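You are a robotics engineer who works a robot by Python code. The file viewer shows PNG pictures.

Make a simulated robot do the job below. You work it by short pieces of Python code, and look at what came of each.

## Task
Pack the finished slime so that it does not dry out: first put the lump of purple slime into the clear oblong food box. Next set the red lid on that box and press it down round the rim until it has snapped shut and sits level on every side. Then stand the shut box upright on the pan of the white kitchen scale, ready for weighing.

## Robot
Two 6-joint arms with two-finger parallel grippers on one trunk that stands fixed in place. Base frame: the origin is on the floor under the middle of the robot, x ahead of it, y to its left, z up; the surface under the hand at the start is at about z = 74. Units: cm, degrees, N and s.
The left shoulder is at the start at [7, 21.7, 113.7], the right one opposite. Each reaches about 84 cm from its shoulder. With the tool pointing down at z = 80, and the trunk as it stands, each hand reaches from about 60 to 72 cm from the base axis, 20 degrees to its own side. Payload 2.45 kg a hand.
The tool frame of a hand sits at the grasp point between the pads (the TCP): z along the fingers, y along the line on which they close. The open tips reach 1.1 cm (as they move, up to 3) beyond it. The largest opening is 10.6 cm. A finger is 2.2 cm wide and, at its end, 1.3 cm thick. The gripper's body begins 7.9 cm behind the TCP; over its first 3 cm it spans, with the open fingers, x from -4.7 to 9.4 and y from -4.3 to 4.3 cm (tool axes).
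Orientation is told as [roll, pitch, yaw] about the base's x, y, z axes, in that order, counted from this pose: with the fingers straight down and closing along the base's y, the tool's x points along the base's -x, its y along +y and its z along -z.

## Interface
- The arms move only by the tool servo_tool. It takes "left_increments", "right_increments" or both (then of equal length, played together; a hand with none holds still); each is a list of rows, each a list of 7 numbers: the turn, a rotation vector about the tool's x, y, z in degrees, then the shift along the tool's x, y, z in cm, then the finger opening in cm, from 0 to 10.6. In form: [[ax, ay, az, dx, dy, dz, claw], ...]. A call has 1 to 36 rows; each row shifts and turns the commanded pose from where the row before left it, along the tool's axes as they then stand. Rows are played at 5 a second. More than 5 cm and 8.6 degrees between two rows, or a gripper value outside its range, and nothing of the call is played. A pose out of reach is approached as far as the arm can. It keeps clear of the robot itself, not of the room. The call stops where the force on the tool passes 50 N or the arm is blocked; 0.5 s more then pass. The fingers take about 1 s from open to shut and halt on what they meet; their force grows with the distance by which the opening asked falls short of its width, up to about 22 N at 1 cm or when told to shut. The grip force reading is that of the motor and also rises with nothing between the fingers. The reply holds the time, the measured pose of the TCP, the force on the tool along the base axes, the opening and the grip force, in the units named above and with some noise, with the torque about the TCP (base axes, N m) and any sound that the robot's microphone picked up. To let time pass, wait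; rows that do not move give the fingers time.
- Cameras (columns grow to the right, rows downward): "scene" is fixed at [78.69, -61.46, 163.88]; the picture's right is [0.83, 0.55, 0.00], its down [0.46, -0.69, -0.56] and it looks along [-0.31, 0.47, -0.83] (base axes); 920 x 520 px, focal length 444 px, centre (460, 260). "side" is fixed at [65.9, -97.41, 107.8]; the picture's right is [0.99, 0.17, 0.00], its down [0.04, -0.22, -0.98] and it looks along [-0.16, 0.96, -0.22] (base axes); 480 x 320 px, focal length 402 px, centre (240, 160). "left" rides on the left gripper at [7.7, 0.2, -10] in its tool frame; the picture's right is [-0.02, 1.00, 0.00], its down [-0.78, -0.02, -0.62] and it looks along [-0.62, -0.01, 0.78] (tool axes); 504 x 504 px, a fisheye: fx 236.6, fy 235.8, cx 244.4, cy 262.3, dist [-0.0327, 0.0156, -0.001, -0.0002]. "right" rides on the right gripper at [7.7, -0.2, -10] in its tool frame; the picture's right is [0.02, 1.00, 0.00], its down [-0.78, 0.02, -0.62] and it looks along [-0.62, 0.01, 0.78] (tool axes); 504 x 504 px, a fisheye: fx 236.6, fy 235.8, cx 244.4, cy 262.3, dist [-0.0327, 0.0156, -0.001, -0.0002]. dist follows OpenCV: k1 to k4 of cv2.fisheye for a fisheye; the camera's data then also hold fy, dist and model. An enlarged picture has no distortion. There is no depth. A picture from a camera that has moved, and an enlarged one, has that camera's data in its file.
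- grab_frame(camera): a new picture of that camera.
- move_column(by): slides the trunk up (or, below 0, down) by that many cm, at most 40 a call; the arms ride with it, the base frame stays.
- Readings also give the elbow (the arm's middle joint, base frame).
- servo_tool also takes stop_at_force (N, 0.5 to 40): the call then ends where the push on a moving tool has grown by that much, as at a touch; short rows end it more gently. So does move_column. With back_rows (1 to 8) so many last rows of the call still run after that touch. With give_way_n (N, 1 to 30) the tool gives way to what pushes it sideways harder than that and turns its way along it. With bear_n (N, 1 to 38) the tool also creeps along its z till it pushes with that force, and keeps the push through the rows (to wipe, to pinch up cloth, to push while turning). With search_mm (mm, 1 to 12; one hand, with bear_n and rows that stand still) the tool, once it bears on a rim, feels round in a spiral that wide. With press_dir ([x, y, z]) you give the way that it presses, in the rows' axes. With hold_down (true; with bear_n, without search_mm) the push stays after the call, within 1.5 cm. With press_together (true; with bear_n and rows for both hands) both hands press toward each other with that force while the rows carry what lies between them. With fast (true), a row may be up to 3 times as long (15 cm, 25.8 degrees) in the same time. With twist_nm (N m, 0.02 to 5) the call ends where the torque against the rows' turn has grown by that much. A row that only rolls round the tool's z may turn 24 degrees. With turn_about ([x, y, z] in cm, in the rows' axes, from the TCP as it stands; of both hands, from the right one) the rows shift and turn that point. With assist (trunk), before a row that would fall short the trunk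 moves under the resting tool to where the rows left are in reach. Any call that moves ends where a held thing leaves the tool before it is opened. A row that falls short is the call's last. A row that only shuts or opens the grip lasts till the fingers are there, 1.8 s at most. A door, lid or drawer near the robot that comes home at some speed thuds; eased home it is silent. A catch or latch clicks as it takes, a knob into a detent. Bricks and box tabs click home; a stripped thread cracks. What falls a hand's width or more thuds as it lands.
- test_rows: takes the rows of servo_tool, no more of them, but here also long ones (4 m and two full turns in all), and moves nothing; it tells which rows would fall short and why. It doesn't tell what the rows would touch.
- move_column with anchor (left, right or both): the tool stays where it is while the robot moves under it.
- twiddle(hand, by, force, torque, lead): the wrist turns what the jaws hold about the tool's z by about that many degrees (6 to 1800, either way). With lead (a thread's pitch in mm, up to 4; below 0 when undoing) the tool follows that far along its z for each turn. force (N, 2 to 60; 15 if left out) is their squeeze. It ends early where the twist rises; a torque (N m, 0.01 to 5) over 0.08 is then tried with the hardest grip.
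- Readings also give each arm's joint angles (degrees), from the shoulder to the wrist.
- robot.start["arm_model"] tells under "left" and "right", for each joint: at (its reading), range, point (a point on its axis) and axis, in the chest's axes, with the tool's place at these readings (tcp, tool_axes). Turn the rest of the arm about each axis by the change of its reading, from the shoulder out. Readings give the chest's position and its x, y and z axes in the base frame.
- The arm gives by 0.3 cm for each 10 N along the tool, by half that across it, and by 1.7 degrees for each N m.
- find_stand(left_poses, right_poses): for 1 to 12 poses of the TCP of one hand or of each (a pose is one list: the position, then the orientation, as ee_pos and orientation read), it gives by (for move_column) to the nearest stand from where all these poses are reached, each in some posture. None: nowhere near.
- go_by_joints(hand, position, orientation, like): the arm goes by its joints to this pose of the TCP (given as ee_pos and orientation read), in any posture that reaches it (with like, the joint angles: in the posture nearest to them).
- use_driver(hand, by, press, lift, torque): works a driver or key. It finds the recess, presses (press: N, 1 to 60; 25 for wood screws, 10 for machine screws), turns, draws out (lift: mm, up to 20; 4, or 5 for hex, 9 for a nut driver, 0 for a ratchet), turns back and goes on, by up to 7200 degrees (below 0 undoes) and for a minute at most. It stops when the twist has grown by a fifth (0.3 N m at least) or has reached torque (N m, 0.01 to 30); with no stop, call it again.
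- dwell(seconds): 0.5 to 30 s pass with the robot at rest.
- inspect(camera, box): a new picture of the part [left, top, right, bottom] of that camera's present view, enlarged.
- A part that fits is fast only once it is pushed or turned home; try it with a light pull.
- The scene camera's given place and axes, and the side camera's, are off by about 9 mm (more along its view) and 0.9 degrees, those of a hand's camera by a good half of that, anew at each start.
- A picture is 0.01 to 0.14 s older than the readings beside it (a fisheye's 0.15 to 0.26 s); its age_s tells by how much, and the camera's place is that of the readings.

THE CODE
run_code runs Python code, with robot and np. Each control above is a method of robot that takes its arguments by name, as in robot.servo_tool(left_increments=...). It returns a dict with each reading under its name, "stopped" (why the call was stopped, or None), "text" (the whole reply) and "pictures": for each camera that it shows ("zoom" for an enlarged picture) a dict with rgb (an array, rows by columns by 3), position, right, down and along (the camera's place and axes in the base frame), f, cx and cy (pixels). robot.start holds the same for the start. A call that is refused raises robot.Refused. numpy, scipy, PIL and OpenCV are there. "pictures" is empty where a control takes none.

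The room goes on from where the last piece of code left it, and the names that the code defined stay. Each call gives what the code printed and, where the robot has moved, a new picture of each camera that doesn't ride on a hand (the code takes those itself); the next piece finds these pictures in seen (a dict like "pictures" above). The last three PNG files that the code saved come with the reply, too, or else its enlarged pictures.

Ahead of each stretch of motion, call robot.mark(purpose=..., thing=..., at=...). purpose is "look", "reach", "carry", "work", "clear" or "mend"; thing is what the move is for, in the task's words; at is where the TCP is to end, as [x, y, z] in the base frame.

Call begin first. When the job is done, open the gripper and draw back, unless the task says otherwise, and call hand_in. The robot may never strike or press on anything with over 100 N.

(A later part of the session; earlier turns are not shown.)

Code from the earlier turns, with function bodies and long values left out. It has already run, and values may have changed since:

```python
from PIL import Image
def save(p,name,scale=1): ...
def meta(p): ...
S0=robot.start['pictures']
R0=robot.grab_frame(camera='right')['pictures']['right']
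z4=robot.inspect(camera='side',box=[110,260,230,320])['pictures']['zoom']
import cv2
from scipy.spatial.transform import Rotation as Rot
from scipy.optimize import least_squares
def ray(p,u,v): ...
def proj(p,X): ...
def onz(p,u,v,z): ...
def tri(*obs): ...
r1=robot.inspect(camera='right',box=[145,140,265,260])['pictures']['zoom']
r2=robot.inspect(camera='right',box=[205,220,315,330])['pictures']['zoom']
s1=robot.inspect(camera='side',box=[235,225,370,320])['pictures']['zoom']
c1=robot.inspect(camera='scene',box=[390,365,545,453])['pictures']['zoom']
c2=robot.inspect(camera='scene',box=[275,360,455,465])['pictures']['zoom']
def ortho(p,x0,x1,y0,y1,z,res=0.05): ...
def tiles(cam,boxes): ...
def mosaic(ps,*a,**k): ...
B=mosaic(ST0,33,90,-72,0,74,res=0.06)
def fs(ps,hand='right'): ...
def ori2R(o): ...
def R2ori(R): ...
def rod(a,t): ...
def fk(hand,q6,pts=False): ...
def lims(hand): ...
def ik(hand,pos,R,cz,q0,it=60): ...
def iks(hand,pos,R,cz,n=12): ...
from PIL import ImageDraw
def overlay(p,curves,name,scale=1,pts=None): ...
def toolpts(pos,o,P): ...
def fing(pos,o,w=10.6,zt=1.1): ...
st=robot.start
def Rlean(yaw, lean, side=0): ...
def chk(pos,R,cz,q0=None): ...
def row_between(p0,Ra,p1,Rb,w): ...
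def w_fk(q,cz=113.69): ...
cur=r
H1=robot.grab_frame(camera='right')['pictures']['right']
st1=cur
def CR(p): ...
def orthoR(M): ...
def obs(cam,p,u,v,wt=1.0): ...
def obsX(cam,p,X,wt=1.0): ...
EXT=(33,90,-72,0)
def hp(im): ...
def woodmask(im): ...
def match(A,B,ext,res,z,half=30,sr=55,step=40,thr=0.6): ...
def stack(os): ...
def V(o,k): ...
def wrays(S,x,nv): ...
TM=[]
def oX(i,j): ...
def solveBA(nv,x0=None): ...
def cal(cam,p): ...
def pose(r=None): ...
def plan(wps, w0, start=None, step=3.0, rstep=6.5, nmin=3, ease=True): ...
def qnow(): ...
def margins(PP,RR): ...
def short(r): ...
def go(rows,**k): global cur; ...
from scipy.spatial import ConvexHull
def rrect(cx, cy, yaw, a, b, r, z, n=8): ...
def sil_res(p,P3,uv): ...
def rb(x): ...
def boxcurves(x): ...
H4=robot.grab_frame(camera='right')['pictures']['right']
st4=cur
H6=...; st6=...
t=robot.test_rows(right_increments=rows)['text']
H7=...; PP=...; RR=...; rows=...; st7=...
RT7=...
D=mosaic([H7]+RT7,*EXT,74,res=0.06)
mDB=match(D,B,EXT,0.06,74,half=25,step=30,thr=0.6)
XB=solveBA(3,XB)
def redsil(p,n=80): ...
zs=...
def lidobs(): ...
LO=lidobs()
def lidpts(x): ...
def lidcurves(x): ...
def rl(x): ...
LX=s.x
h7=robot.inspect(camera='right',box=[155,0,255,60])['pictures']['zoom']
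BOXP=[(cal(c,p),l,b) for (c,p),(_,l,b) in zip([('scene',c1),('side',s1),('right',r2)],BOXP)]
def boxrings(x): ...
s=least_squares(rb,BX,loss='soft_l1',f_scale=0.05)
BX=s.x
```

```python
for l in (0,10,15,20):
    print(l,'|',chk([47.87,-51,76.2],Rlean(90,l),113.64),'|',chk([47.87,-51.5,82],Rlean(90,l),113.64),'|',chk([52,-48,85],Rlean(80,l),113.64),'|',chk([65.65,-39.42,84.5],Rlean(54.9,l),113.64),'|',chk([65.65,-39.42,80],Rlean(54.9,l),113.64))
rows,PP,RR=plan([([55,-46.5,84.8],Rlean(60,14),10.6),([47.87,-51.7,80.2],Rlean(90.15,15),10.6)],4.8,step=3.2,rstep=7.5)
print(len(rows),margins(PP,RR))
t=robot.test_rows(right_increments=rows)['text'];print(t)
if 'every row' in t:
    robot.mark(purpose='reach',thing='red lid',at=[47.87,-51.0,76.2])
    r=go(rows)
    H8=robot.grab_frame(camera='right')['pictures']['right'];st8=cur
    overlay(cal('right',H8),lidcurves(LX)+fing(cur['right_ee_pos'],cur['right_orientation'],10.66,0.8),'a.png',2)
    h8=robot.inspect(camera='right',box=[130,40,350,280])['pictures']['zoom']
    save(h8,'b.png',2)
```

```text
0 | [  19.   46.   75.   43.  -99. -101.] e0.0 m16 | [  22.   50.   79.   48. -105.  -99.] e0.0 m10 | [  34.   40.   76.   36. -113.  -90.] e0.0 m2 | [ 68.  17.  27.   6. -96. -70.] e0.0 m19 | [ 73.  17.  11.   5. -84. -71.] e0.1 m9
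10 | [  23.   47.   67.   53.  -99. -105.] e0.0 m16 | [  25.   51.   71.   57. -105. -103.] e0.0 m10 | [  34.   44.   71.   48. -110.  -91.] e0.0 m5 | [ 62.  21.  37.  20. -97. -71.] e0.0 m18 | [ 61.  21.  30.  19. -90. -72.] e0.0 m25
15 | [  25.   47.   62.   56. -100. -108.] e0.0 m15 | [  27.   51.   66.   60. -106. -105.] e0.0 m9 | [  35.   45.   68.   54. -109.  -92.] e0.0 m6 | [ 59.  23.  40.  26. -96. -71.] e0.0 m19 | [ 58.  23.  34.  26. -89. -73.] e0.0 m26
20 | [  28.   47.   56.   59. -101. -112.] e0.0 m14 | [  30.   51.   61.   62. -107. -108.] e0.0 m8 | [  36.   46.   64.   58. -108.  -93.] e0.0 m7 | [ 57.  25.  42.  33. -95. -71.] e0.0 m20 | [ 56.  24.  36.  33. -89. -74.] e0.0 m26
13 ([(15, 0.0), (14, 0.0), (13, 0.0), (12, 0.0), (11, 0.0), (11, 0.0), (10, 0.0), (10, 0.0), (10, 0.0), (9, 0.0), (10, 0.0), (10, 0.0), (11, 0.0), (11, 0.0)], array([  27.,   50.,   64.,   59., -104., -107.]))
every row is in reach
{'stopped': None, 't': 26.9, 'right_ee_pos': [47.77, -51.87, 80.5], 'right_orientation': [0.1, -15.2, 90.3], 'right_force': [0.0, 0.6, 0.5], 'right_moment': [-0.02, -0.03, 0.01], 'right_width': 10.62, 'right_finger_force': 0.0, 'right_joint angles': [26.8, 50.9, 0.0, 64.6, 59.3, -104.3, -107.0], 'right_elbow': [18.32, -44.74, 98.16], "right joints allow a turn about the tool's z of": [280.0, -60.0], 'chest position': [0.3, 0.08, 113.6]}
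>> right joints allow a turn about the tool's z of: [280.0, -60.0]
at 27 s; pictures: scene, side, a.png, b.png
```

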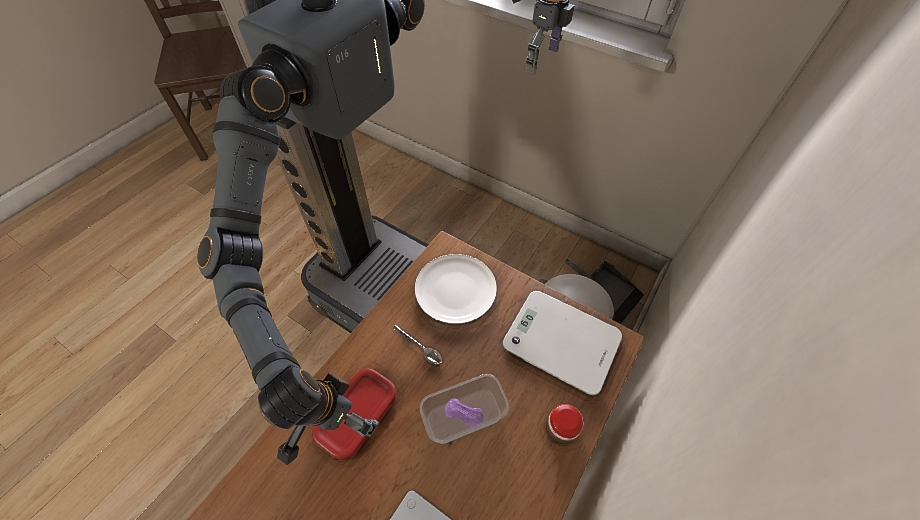

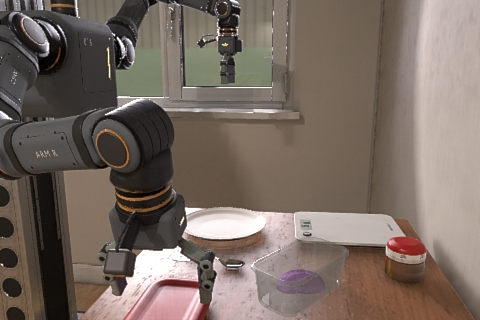

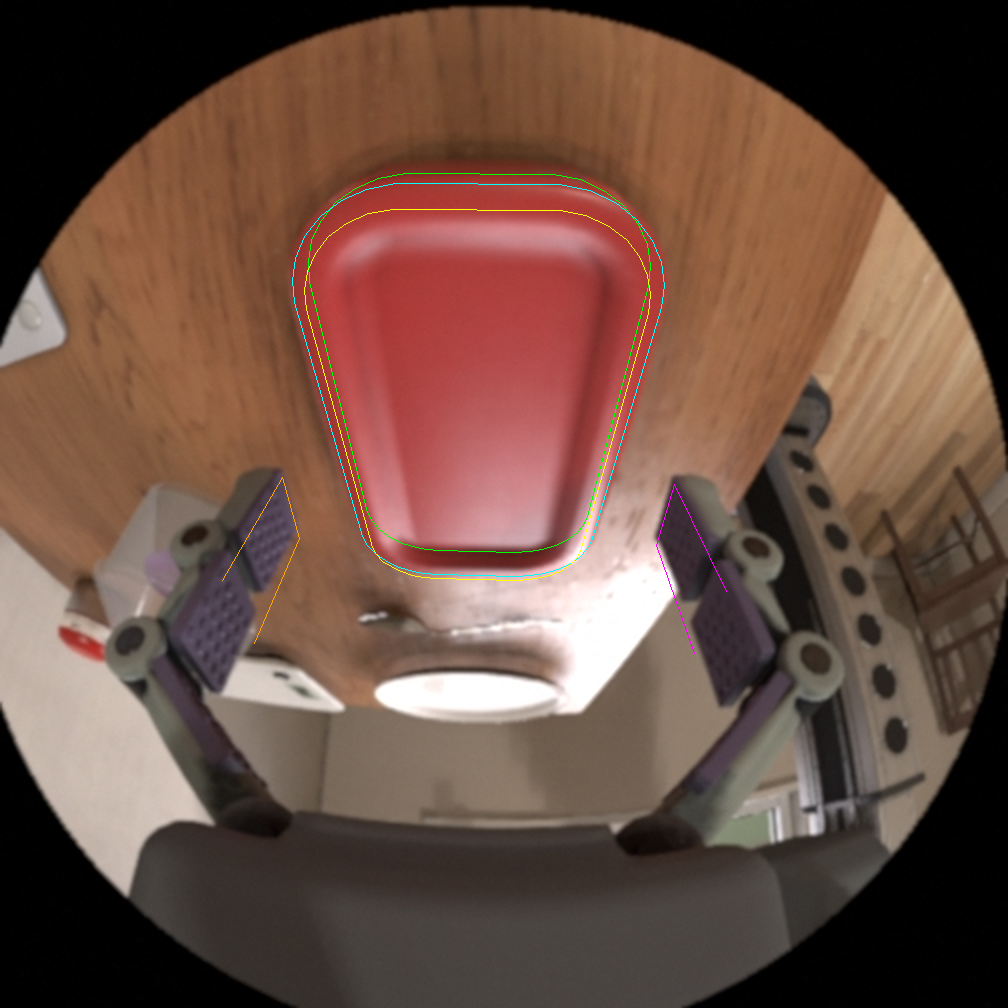

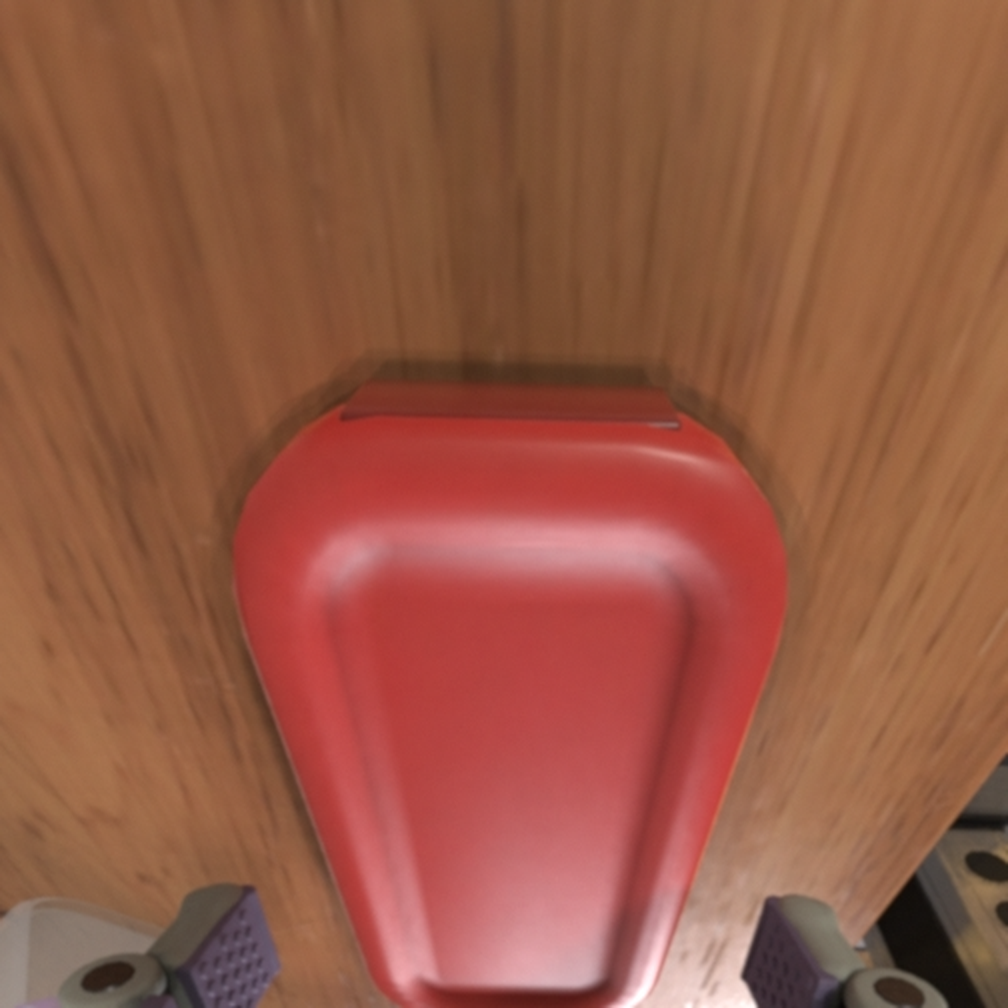

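```python
# camera mount (nominal) in tool frame, from resting pictures
Ms=[(ori2R(s_['right_orientation']).T@(np.array(p_['position'])-s_['right_ee_pos']),ori2R(s_['right_orientation']).T@orthoR(CR(p_))) for s_,p_ in [(st,R0),(st1,H1),(st4,H4),(st6,H6),(st7,H7),(st8,H8)]]
for m_ in Ms: print(m_[0].round(2),Rot.from_matrix(m_[1]@Ms[0][1].T).as_rotvec(degrees=True).round(2))
MT=np.median([m_[0] for m_ in Ms],0);MR=orthoR(np.median([m_[1] for m_ in Ms],0))
def tcp_of(p):
    Rt=orthoR(CR(p))@MR.T;return np.array(p['position'])-Rt@MT,Rt
print(tcp_of(H8)[0].round(2),R2ori(tcp_of(H8)[1]).round(2),tcp_of(h8)[0].round(2))
H8=robot.grab_frame(camera='right')['pictures']['right'];print(tcp_of(H8)[0].round(2))
RT8=tiles('right',[[x,y,x+110,y+110] for (x,y) in [(40,60),(30,150),(330,60),(310,130),(120,30),(260,30),(190,20),(90,110),(100,170),(280,110)]])
E=mosaic([H8]+RT8,*EXT,74,res=0.06)
mEB=match(E,B,EXT,0.06,74,half=25,step=25,thr=0.6);print(len(mEB))
for a_,b_,m_ in mEB: TM.append((obsX('scene',S0['scene'],b_),V(obsX('right',H8,a_),3)))
XB=solveBA(4,XB)
h8a=robot.inspect(camera='right',box=[140,70,340,270])['pictures']['zoom']
h8b=robot.inspect(camera='right',box=[160,170,320,330])['pictures']['zoom']
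e8=robot.inspect(camera='side',box=[100,245,230,320])['pictures']['zoom']
overlay(cal('right',h8a),lidcurves(LX),'a.png',2);overlay(cal('right',h8b),lidcurves(LX),'b.png',2)
p,R=tcp_of(H8);overlay(cal('side',e8),lidcurves(LX)+fing(p,R2ori(R),10.66,0.8),'c.png',2.5)
```

```text
[ 7.73 -0.2  -9.94] [0. 0. 0.]
[  7.61  -0.16 -10.01] [-0.    0.18 -0.03]
[ 7.63 -0.08 -9.9 ] [-0.04 -0.04  0.02]
[ 7.58 -0.21 -9.99] [-0.02  0.05 -0.01]
[  7.8   -0.2  -10.02] [-0.17  0.03 -0.08]
[ 7.78 -0.2  -9.88] [-0.03  0.14  0.12]
[ 47.79 -51.96  80.37] [  0.13 -15.1   90.18] [ 47.79 -51.96  80.37]
[ 47.79 -51.96  80.37]
148
tex med 0.02029462270681466
free [ 66.38 -45.18  73.94] [0.01 0.01]
free [35.1  -3.36 73.92] [0.01 0.03 0.02 0.02]
free [ 66.54 -20.35  75.92] [0.01 0.02 0.01]
free [73.39 -9.74 75.71] [0.01 0.01 0.01]
free [ 67.62 -17.75  75.76] [0.03 0.01 0.02]
free [ 64.93 -11.93  75.72] [0.03 0.03 0.02]
free [ 48.67 -17.93  76.09] [0.31 0.9  0.91]
free [ 42.04 -31.83  74.2 ] [0.01 0.   0.01]
pad [0.02 0.02 0.09 0.   0.02 0.01 0.02 0.03 0.07 0.05 0.08 0.05 0.07 0.11
 0.07 0.08 0.06 0.05 0.01]
[[ 0.06  0.04  0.19  0.8   0.36 -0.03]
 [-0.19 -0.11  0.09  0.29  0.23  0.29]
 [ 0.48 -0.37  0.65 -0.54 -0.47 -0.25]] [73.92  1.09  5.33  0.95  5.46 -1.65] [[ 0.01  0.01 -0.01 -0.02  0.02  0.01]
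 [ 0.   -0.1   0.05  0.01 -0.    0.03]
 [-0.02 -0.   -0.01  0.05 -0.02 -0.05]
 [-0.05  0.03  0.02 -0.07 -0.04 -0.06]]
sd [0.13 0.12 0.11 0.06 0.09 0.08 0.17 0.2  0.12 0.11 0.13 0.08 0.02 0.08
 0.09 0.05 0.08 0.07 0.13 0.01 0.02 0.12 0.03 0.12]
at 27 s; pictures: a.png, b.png, c.png
```

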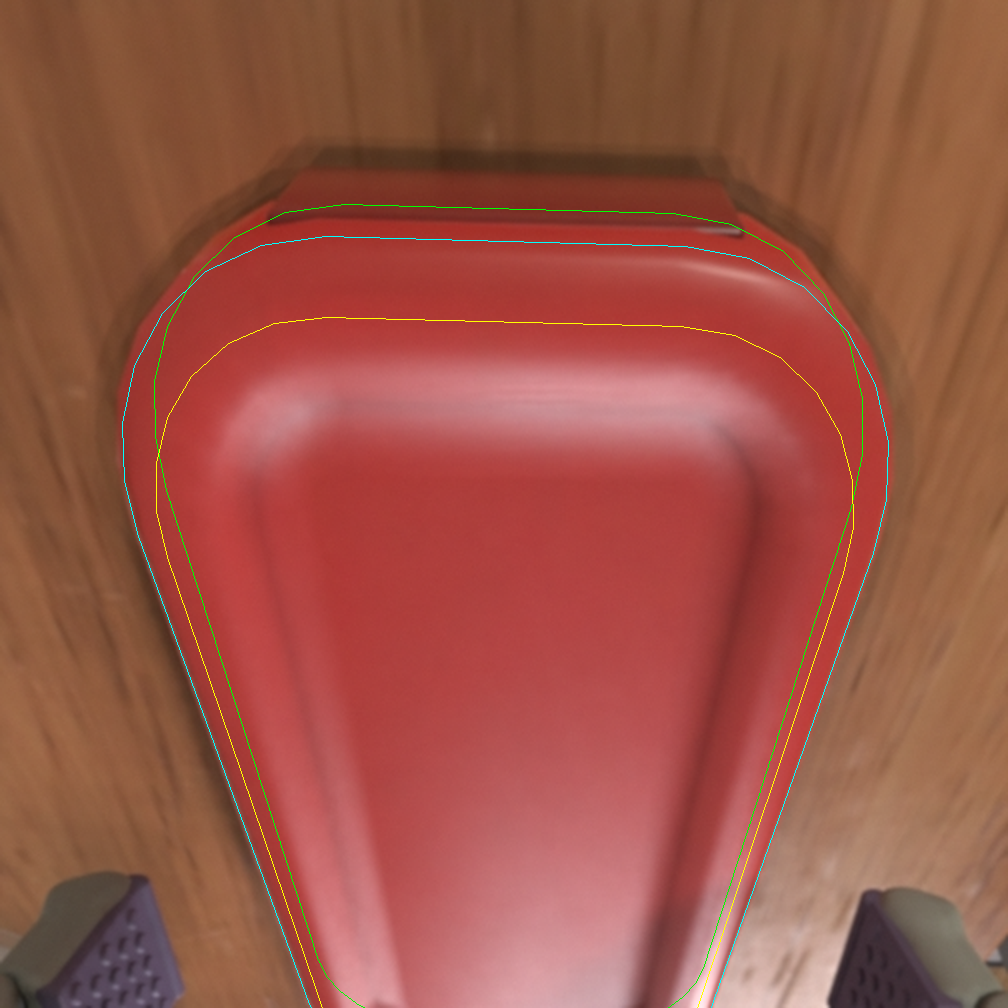

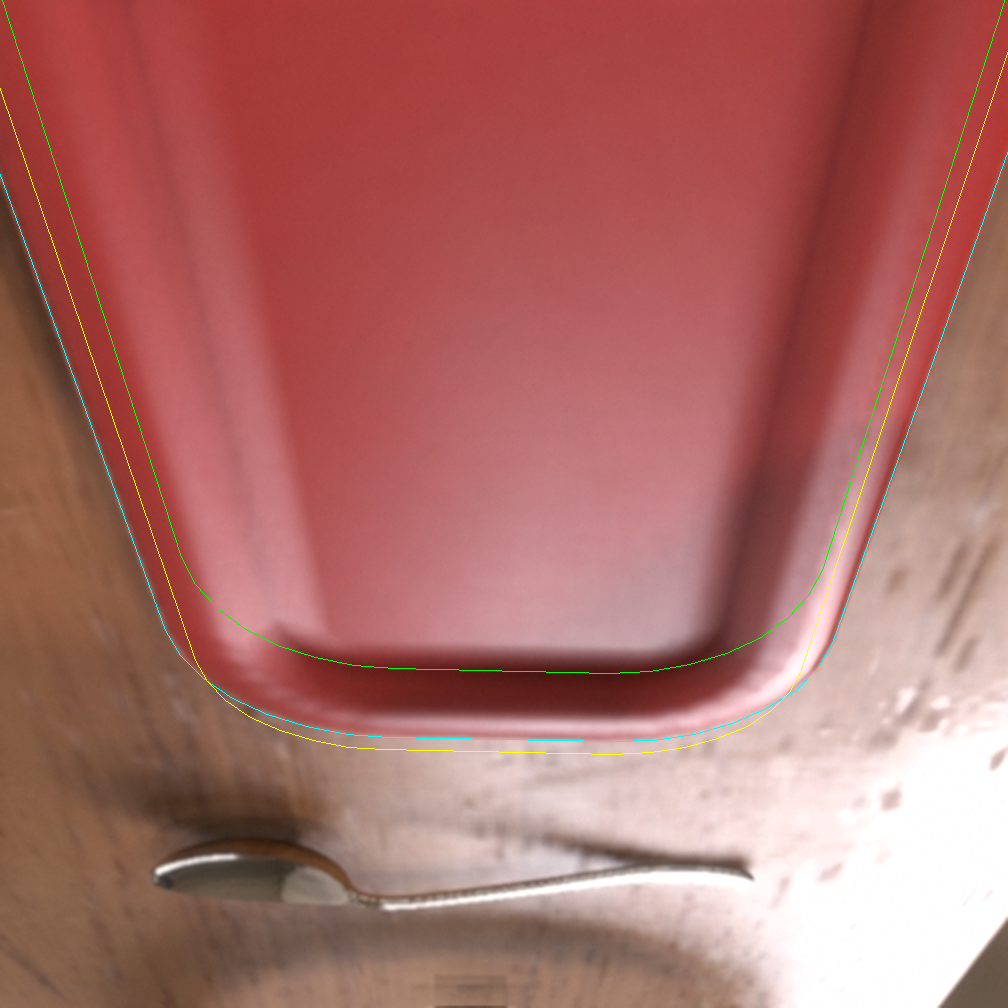

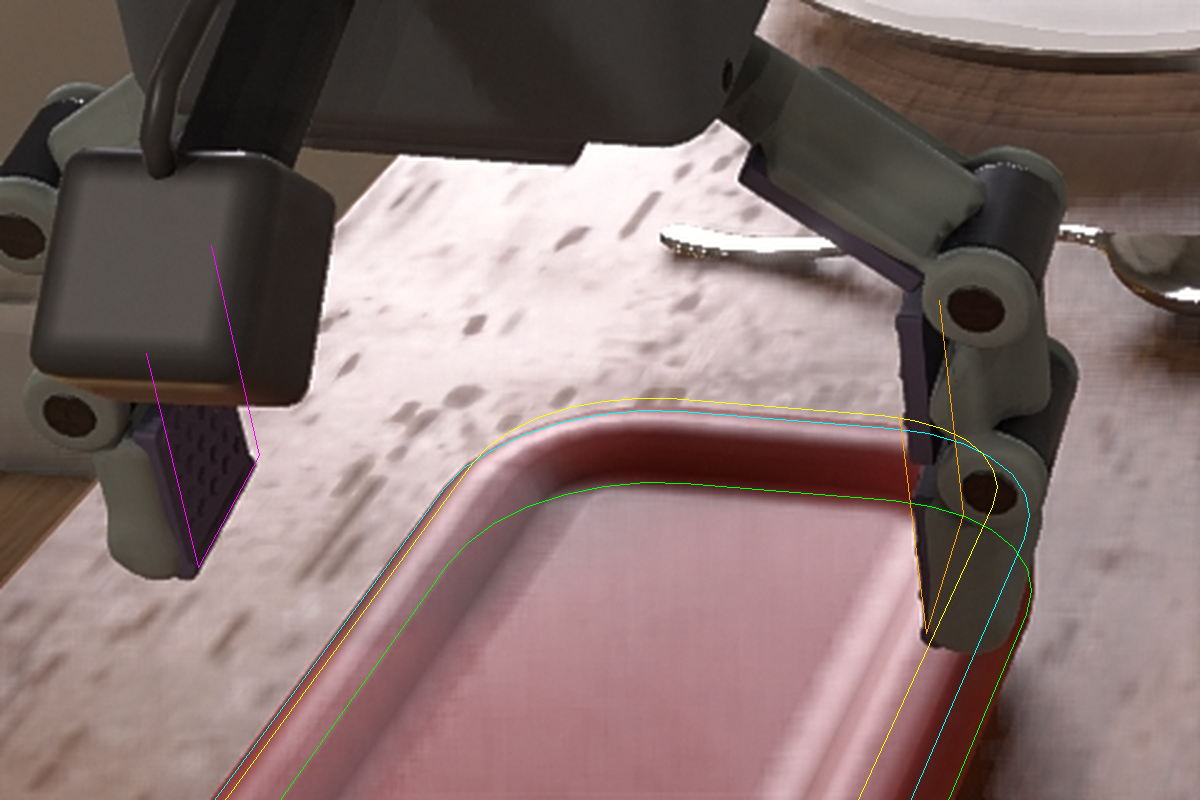

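```python
def calv(p,k):
    global XB
    q=dict(p);prm=XB[12:18]+XB[30+6*k:36+6*k];Rc=orthoR(CR(p))
    q['position']=np.array(p['position'])+Rc@prm[:3];Rn=Rc@Rot.from_rotvec(np.radians(prm[3:])).as_matrix()
    q['right'],q['down'],q['along']=Rn.T;return q
pa=np.array([(262,205),(200,255),(150,325),(120,400),(119,470),(140,545),(220,760),(300,985),(760,216),(815,268),(865,345),(889,420),(889,495),(870,565),(800,760),(720,985)])/2
pb=np.array([(5,185),(80,395),(160,615),(200,675),(280,718),(370,735),(500,739),(640,741),(740,725),(810,680),(840,625),(920,400),(1000,175)])/2
LO=[(cal('scene',c2),redsil(c2)),(calv(r1,0),redsil(r1)),(cal('side',z4),zs),(calv(h8a,3),pa),(calv(h8b,3),pb)]
s=least_squares(rl,LX,loss='soft_l1',f_scale=0.03,bounds=([0,-99,0,0,0,0,70,0.05,70],[99,0,180,20,20,4,90,1.2,90]));LX=s.x;print('lid',LX.round(2),np.abs(rl(LX)).mean(),np.abs(rl(LX)).max())
for p_,uv in LO[2:]: print(sil_res(p_,lidpts(LX),uv).round(2))
BOXP=[(p_,l,b) for p_,(_,l,b) in zip([cal('scene',c1),cal('side',s1),calv(r2,0)],BOXP)]
s=least_squares(rb,BX,loss='soft_l1',f_scale=0.05);BX=s.x;print('box',BX.round(2),np.abs(rb(BX)).mean())
# tab corners
for uv in [(268,220),(743,233)]: print('tab top',[onz(calv(h8a,3),uv[0]/2,uv[1]/2,z).round(2) for z in (75.5,76)])
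for uv in [(303,170),(715,178)]: print('tab low',[onz(calv(h8a,3),uv[0]/2,uv[1]/2,z).round(2) for z in (73.92,74.4)])
print(tri((calv(h8a,3),268/2,220/2),(cal('scene',c2),466/1.5,727/1.5)),tri((calv(h8a,3),743/2,233/2),(cal('scene',c2),321/1.5,613/1.5)),tri((calv(h8a,3),303/2,170/2),(cal('scene',c2),485/1.5,743/1.5)))
```

```text
lid [ 47.91 -50.98  90.25   8.52   4.89   3.04  76.72   0.48  75.09] 0.03986452247205008 0.32918905273360366
[ 0.03 -0.02 -0.01 -0.01  0.02 -0.   -0.   -0.01 -0.03  0.04 -0.01  0.01
 -0.01 -0.07]
[ 0.09  0.02 -0.03  0.09  0.09  0.06  0.03  0.07  0.14 -0.01 -0.03 -0.01
 -0.01 -0.01 -0.01 -0.01]
[ 0.02  0.03  0.04  0.02 -0.01 -0.03 -0.02 -0.02  0.03  0.02 -0.01 -0.01
 -0.01]
box [ 65.71 -39.45  54.86   8.05   4.51   2.49  80.08   7.07   3.58   1.96] 0.030479052534718498
tab top [array([ 50.57, -59.32,  75.5 ]), array([ 50.45, -59.42,  76.  ])]
tab top [array([ 45.39, -59.33,  75.5 ]), array([ 45.48, -59.43,  76.  ])]
tab low [array([ 50.44, -59.46,  73.92]), array([ 50.34, -59.54,  74.4 ])]
tab low [array([ 45.54, -59.5 ,  73.92]), array([ 45.61, -59.58,  74.4 ])]
(array([ 50.43, -59.44,  76.08]), [0.01, 0.01]) (array([ 45.5 , -59.45,  75.99]), [0.03, 0.03]) (array([ 50.42, -59.44,  73.99]), [0.03, 0.03])
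at 27 s; pictures: none, as the robot has not moved
```

```python
start=tcp_of(H8)
rows,PP,RR=plan([([47.93,-51.25,77.9],Rlean(90.25,15),10.6),([47.93,-51.1,76.2],Rlean(90.25,15),10.6)],10.6,start=start,step=1.2)
print(len(rows),margins(PP,RR))
r=go(rows,stop_at_force=6)
if not r['stopped']:
    r=go([[0,0,0,0,0,0,8.9],[0,0,0,0,0,0,8.9]])
H9=robot.grab_frame(camera='right')['pictures']['right'];st9=cur
print(tcp_of(H9)[0].round(2),R2ori(tcp_of(H9)[1]).round(2))
overlay(cal('right',H9),lidcurves(LX),'a.png',2)
e9=robot.inspect(camera='scene',box=[275,360,455,465])['pictures']['zoom']
overlay(cal('scene',e9),lidcurves(LX),'b.png',1.5)
```

```text
6 ([(11, 0.0), (11, 0.0), (12, 0.0), (13, 0.0), (14, 0.0), (15, 0.0), (15, 0.0)], array([  25.,   47.,   61.,   56., -100., -109.]))
{'stopped': None, 't': 29.2, 'right_ee_pos': [47.83, -51.1, 76.2], 'right_orientation': [0.1, -15.2, 90.2], 'right_force': [0.3, 0.8, 0.1], 'right_moment': [0.0, 0.0, 0.0], 'right_width': 10.62, 'right_finger_force': 0.1, 'right_joint angles': [24.9, 47.6, 0.0, 62.1, 56.6, -100.1, -108.6], 'right_elbow': [17.66, -43.65, 96.62], "right joints allow a turn about the tool's z of": [280.0, -60.0], 'chest position': [0.31, 0.08, 113.6]}
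>> right joints allow a turn about the tool's z of: [280.0, -60.0]
{'stopped': None, 't': 30.1, 'right_ee_pos': [47.88, -51.07, 76.19], 'right_orientation': [0.2, -15.2, 90.2], 'right_force': [-0.1, -0.6, 1.0], 'right_mean force': [-0.41, -0.13, 0.44], 'right_moment': [0.0, -0.01, -0.02], 'right_width': 9.75, 'right_finger_force': 17.2, 'right_joint angles': [25.1, 47.5, 0.0, 62.0, 56.4, -100.1, -108.7], 'right_elbow': [18.22, -43.6, 96.55], "right joints allow a turn about the tool's z of": [280.0, -60.0], 'chest position': [0.3, 0.09, 113.6]}
>> right joints allow a turn about the tool's z of: [280.0, -60.0]
[ 47.92 -51.12  76.26] [  0.14 -15.12  90.1 ]
at 30 s; pictures: scene, side, a.png, b.png
```

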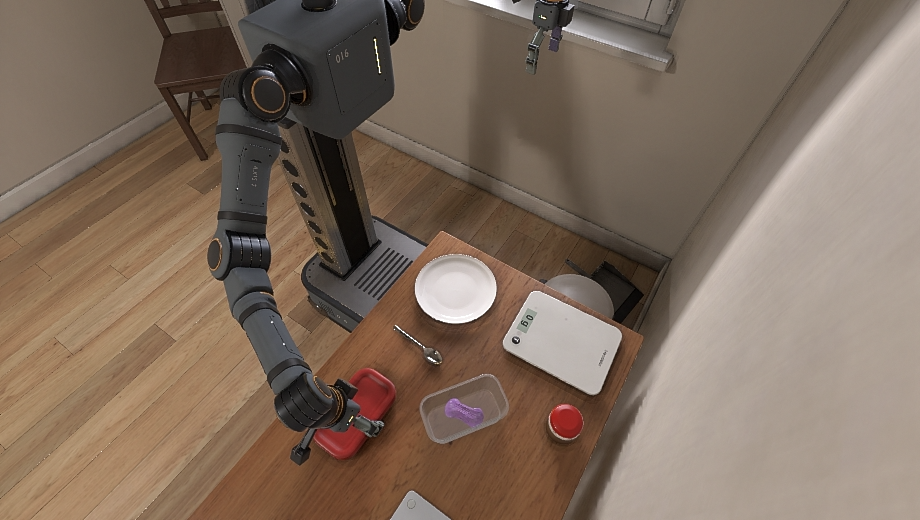

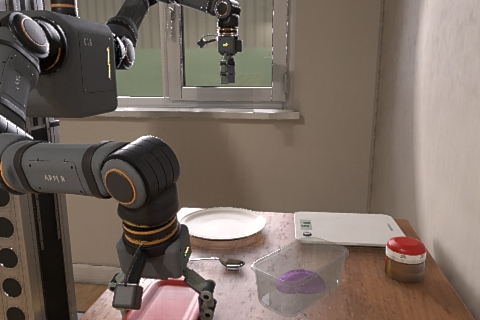

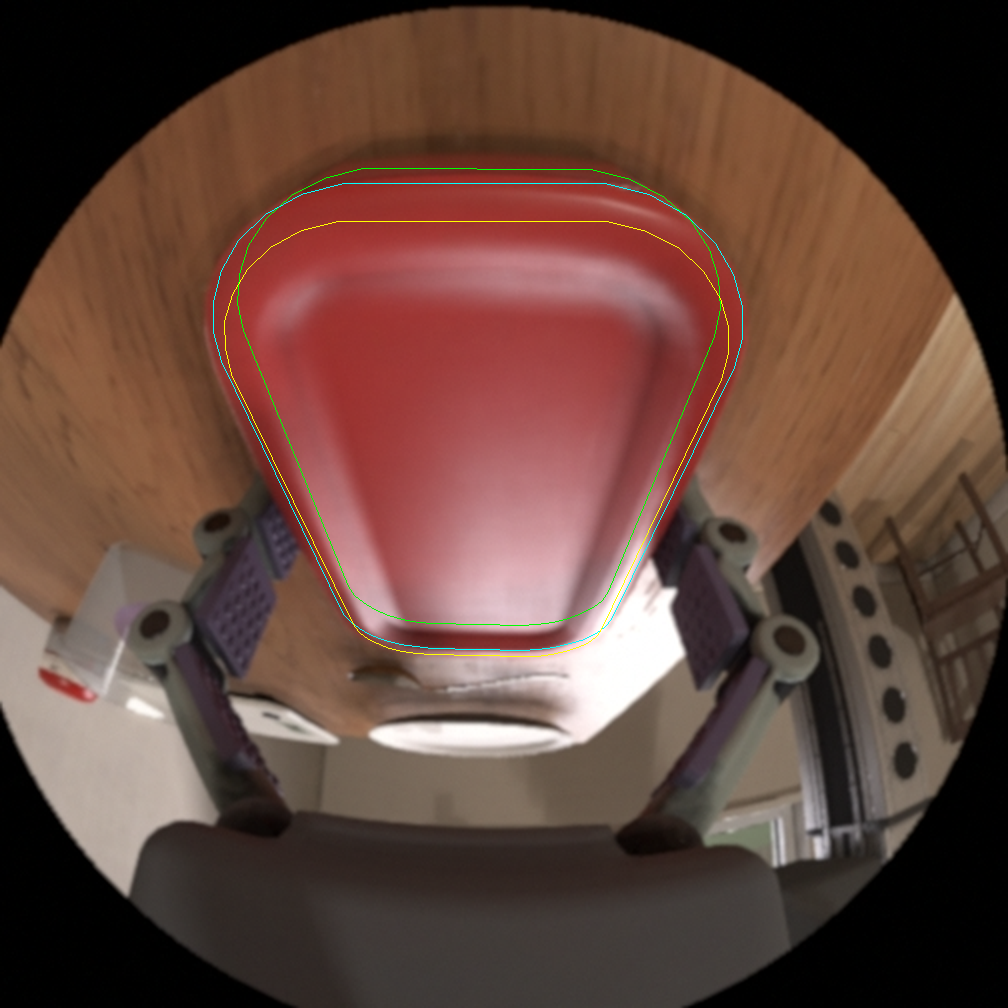

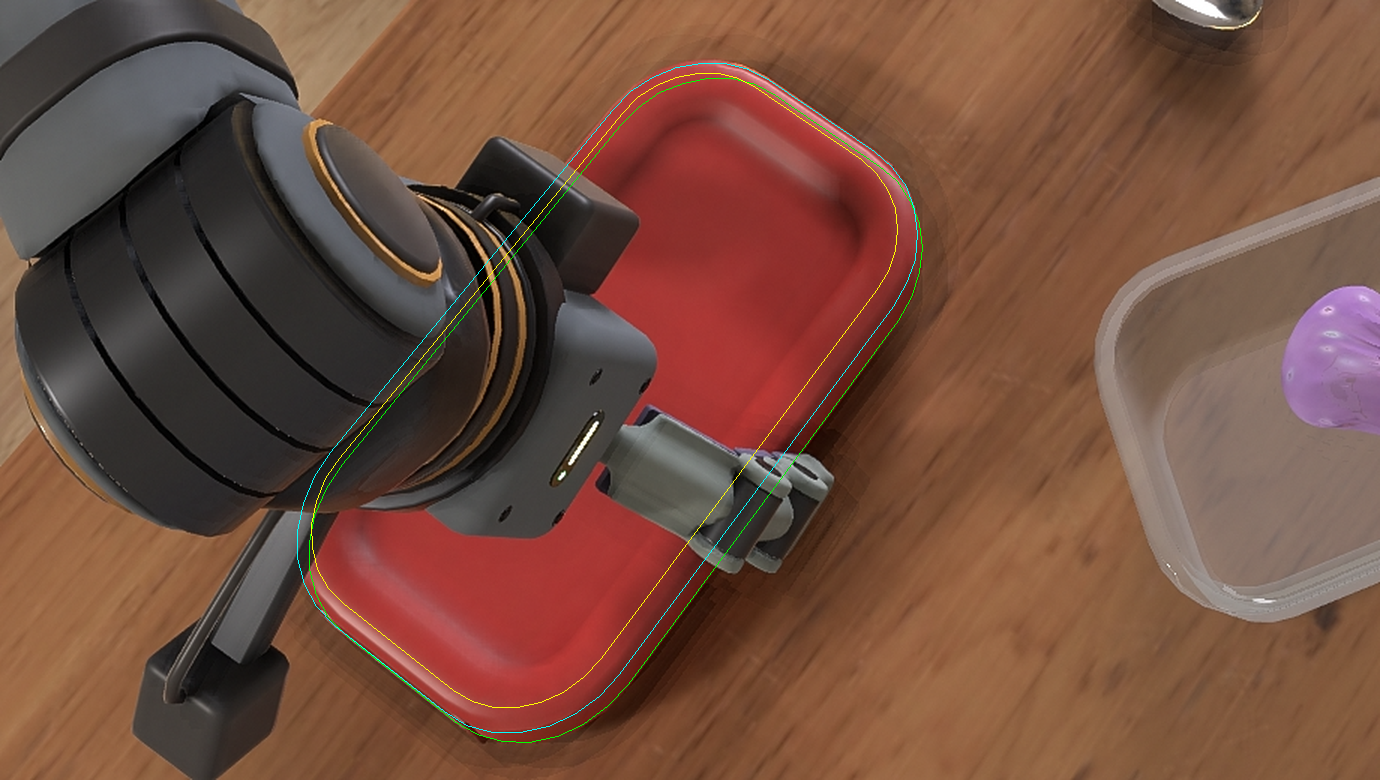

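```python
pg=np.mean([tcp_of(H9)[0],st9['right_ee_pos'],[47.88,-51.1,76.2]],0);Rg=ori2R([0.15,-15.15,90.15])
LIDc=np.array([47.93,-50.98,0]);LIDyaw=90.25
def lid_target(cx,cy,yaw,dz):
    Rz=Rot.from_euler('z',yaw-LIDyaw,degrees=True).as_matrix()
    return np.array([cx,cy,dz])+Rz@(pg-LIDc),Rz@Rg
wps=[(*lid_target(48.6,-50.6,89,4.2),8.9),(*lid_target(53.5,-47.5,79,8.2),8.9),(*lid_target(62.5,-41.4,60,8.3),8.9),(*lid_target(BX[0],BX[1],BX[2],7.2),8.9)]
rows,PP,RR=plan(wps,8.9,start=(pg,Rg),step=2.4,rstep=5)
print(len(rows),margins(PP,RR),PP[-1].round(2),R2ori(RR[-1]).round(2))
t=robot.test_rows(right_increments=rows)['text'];print(t)
def look():
    global Hn,sn,cn
    Hn=robot.grab_frame(camera='right')['pictures']['right']
    sn=robot.inspect(camera='side',box=[230,205,380,320])['pictures']['zoom']
    cn=robot.inspect(camera='scene',box=[385,360,545,455])['pictures']['zoom']
    print('tcp',tcp_of(Hn)[0].round(2),R2ori(tcp_of(Hn)[1]).round(2))
def lid_at(cx,cy,yaw,dz):
    x=LX.copy();x[:3]=cx,cy,yaw;x[6]+=dz;x[8]+=dz;return x
if 'every row' in t:
    robot.mark(purpose='carry',thing='red lid',at=[65.6,-39.5,81.8])
    r=go(rows);look()
    cv=lidcurves(lid_at(*BX[:3],7.2))+boxcurves(BX)[:2]
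    overlay(cal('right',Hn),cv,'a.png',2);overlay(cal('side',sn),cv,'b.png',2.5);overlay(cal('scene',cn),cv,'c.png',1.5)
```

```text
13 ([(15, 0.0), (14, 0.0), (12, 0.0), (10, 0.0), (8, 0.0), (7, 0.0), (7, 0.0), (7, 0.0), (9, 0.0), (10, 0.0), (12, 0.0), (15, 0.0), (18, 0.0), (20, 0.0)], array([ 59.,  23.,  39.,  27., -95., -71.])) [ 65.61 -39.52  83.42] [  0.15 -15.15  54.76]
every row is in reach
{'stopped': None, 't': 33.2, 'right_ee_pos': [65.64, -39.46, 83.42], 'right_orientation': [-0.3, -14.7, 55.2], 'right_force': [0.3, 0.0, -0.1], 'right_moment': [0.01, 0.0, 0.03], 'right_width': 9.75, 'right_finger_force': 17.2, 'right_joint angles': [57.5, 23.4, 0.0, 41.3, 26.6, -95.8, -70.9], 'right_elbow': [31.69, -33.22, 101.49], "right joints allow a turn about the tool's z of": [240.0, -100.0], 'chest position': [0.36, -0.05, 113.58]}
>> right joints allow a turn about the tool's z of: [240.0, -100.0]
tcp [ 65.68 -39.38  83.47] [ -0.21 -14.73  55.17]
at 33 s; pictures: scene, side, a.png, b.png, c.png
```

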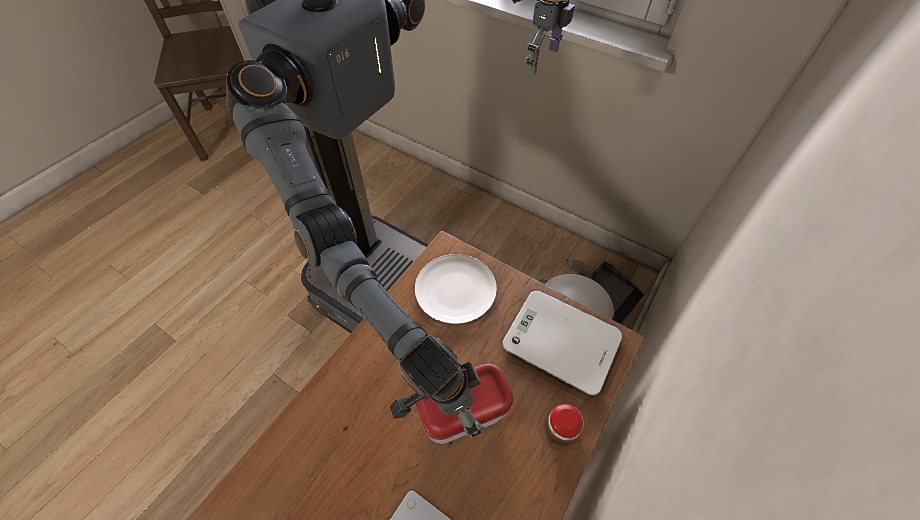

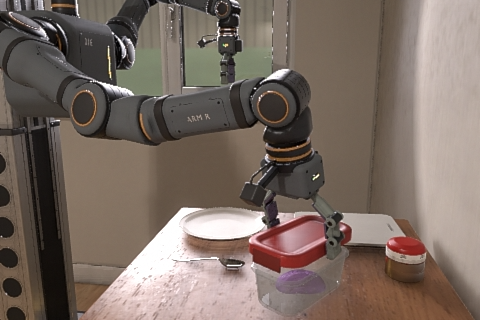

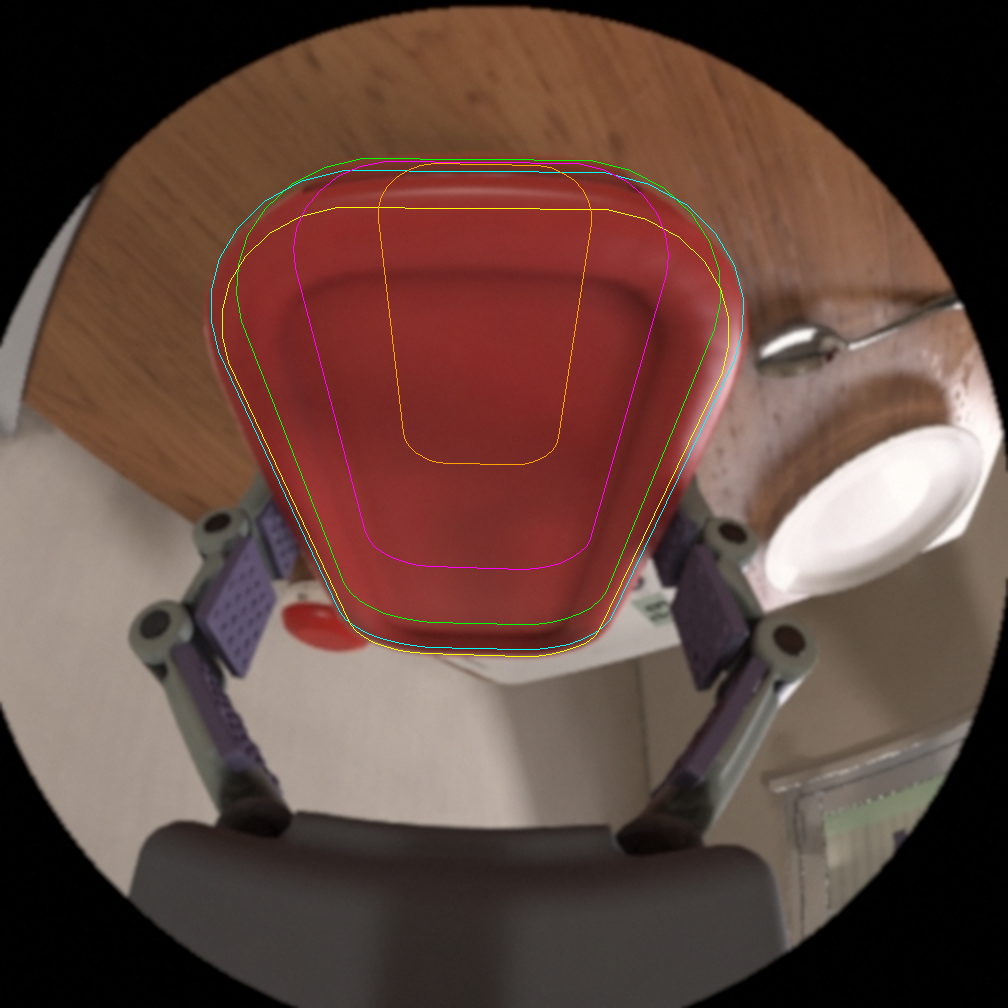

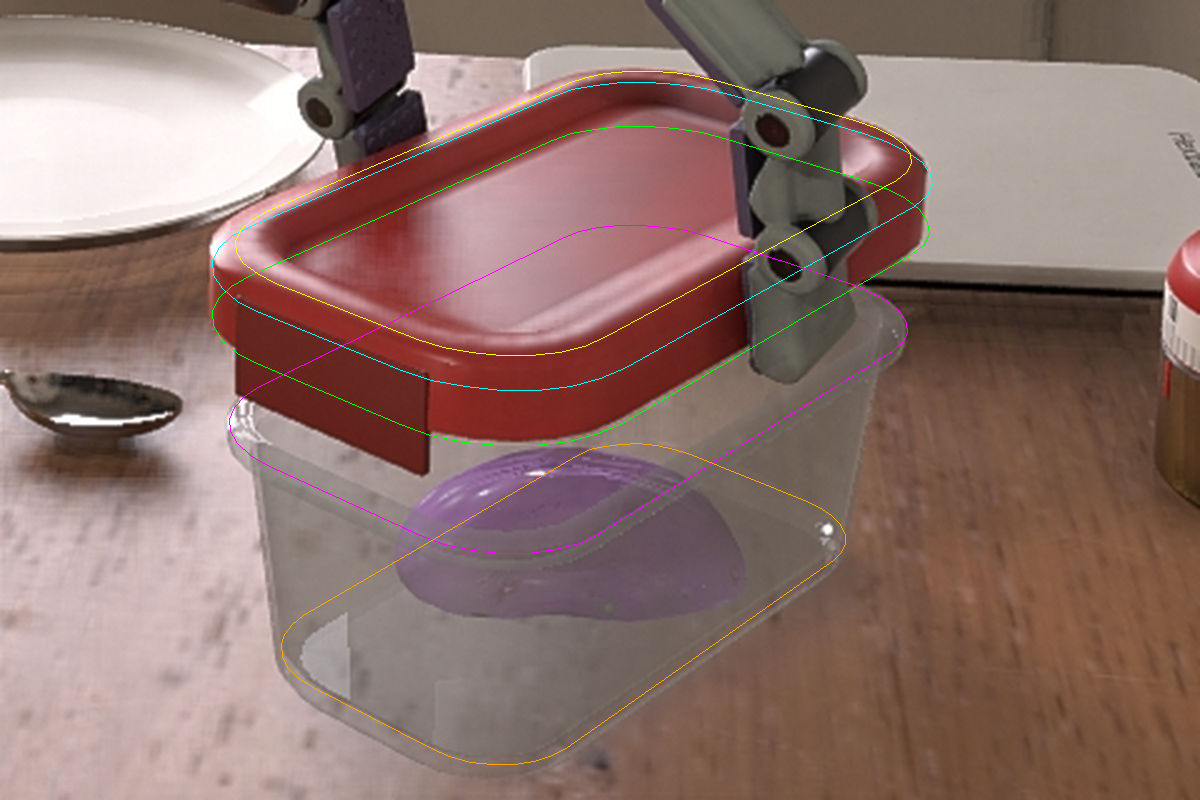

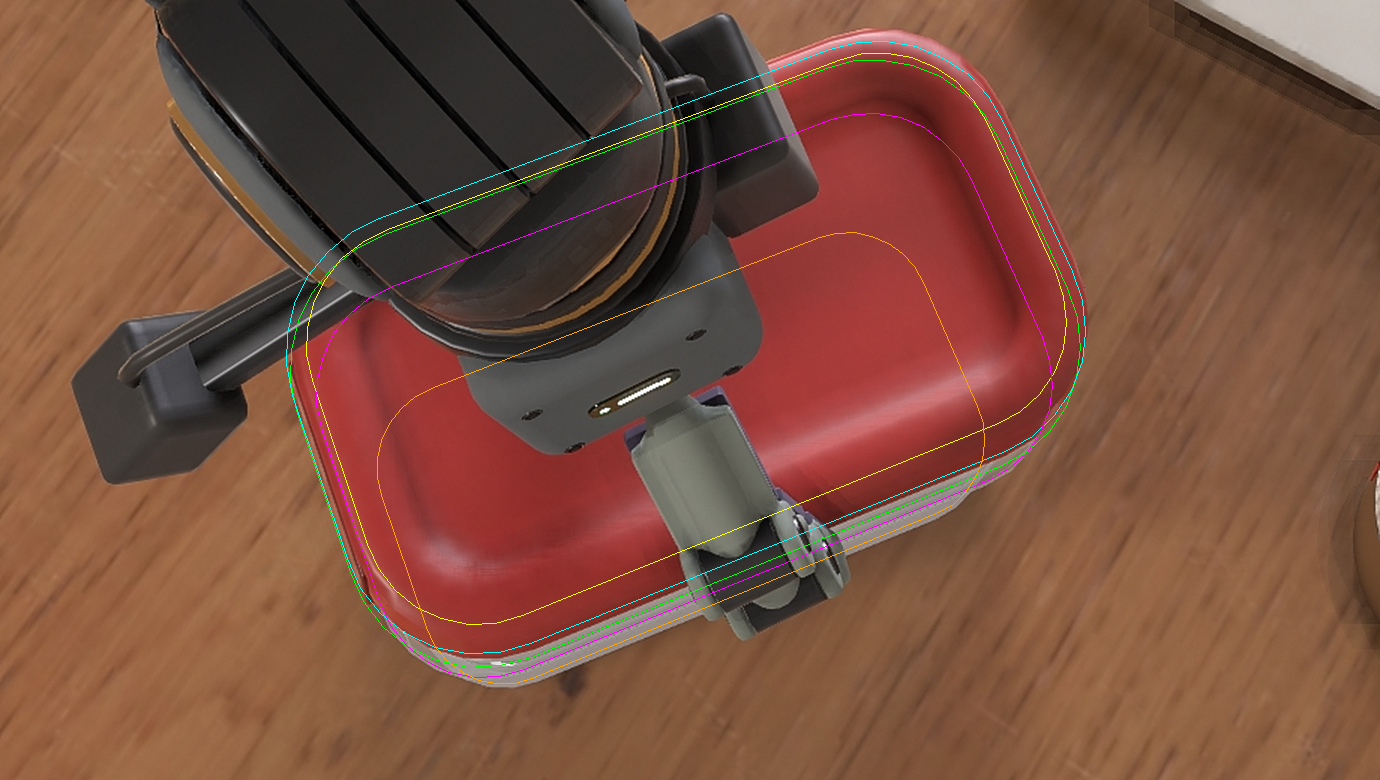

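```python
def lid_local(tabs=True):
    x=LX.copy();x[:3]=0;P=lidpts(x);P[:,2]-=LX[6]
    if tabs: P=np.vstack([P]+[[[sx*8.47,sy*2.48,z-LX[6]]] for sx in (1,-1) for sy in (1,-1) for z in (73.96,76.05)])
    return P
def lid_world(x,P): return Rot.from_euler('xyz',x[3:6],degrees=True).apply(P)+x[:3]
def rededge(p,P3,tol=0.45,n=150):
    im=cv2.GaussianBlur(np.asarray(p['rgb']).astype(np.float32),(0,0),0.7);red=(im[...,0]-im[...,1])/(im[...,0]+20)
    q=proj(p,P3);h=ConvexHull(q);vv=q[h.vertices];vv=np.vstack([vv,vv[:1]]);L=np.r_[0,np.cumsum(np.linalg.norm(np.diff(vv,axis=0),axis=1))]
    px=p['f']/((P3.mean(0)-p['position'])@p['along']);out=[]
    from scipy.ndimage import map_coordinates
    for s_ in np.linspace(0,L[-1],n,endpoint=False):
        i=np.searchsorted(L,s_,side='right')-1;t=(vv[i+1]-vv[i])/(L[i+1]-L[i]);c=vv[i]+t*(s_-L[i]);nn=np.array([t[1],-t[0]])
        if nn@(c-q.mean(0))<0: nn=-nn
        ss=np.arange(-tol*px,tol*px,0.25);xy=c+ss[:,None]*nn-0.5
        if xy.min()<1 or xy[:,0].max()>im.shape[1]-2 or xy[:,1].max()>im.shape[0]-2: continue
        ch=np.stack([map_coordinates(im[...,k],[xy[:,1],xy[:,0]],order=1) for k in range(3)],1)
        f=(ch[:,0]-2*ch[:,1]+ch[:,2])  # red vs brown/grey
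        if f[:4].mean()<35 or f[-4:].mean()>18 or ch[-4:].mean()<70: continue
        g=np.gradient(f);k=np.argmin(g)
        if g[k]<-1.5: out.append(c+ss[k]*nn)
    return np.array(out)
def fit_lid(pics,x0,show=True):
    P=lid_local();x=np.array(x0,float)
    for it in range(2):
        ob=[(p,rededge(p,lid_world(x,lid_local(False)))) for p in pics]
        f=lambda x:np.concatenate([sil_res(p,lid_world(x,lid_local(False)),uv) for p,uv in ob if len(uv)])
        x=least_squares(f,x,loss='cauchy',f_scale=0.04).x
    print('lid pose',x.round(2),[len(o[1]) for o in ob],np.median(np.abs(f(x))).round(3))
    return x,ob
lp,ob=fit_lid([cal('side',sn),cal('scene',cn)],[BX[0],BX[1],LX[6]+7.2,0,0,BX[2]])
# same fit for the lid as it lay on the table, as a check of the method
lp0,_=fit_lid([cal('side',z4),cal('scene',c2),calv(r1,0)],[LX[0],LX[1],LX[6],0,0,LX[2]])
# box from the same two cameras only
keep=BOXP;BOXP=keep[:2];print('box 2cam',least_squares(rb,BX,loss='soft_l1',f_scale=0.05).x.round(2));BOXP=keep
def lidc(x):
    y=LX.copy();y[:3]=0;return [lid_world(x,c-[0,0,LX[6]]) for c in lidcurves(y)]
for (p_,uv),nm,sc_ in zip(ob,('a.png','b.png'),(2.5,1.5)):
    overlay(p_,lidc(lp),nm,sc_);im=Image.open(nm);d=ImageDraw.Draw(im)
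    for u_,v_ in uv*sc_: d.ellipse([u_-2,v_-2,u_+2,v_+2],fill='blue')
    im.save(nm)
```

```text
lid pose [ 65.68 -39.23  83.94   0.89   0.78  55.36] [77, 85] 0.017
lid pose [ 4.791e+01 -5.097e+01  7.673e+01 -2.700e-01  3.000e-02  9.018e+01] [29, 69, 74] 0.011
box 2cam [ 65.68 -39.4   54.76   8.05   4.47   2.42  80.03   7.12   3.64   2.08]
at 33 s; pictures: a.png, b.png
```

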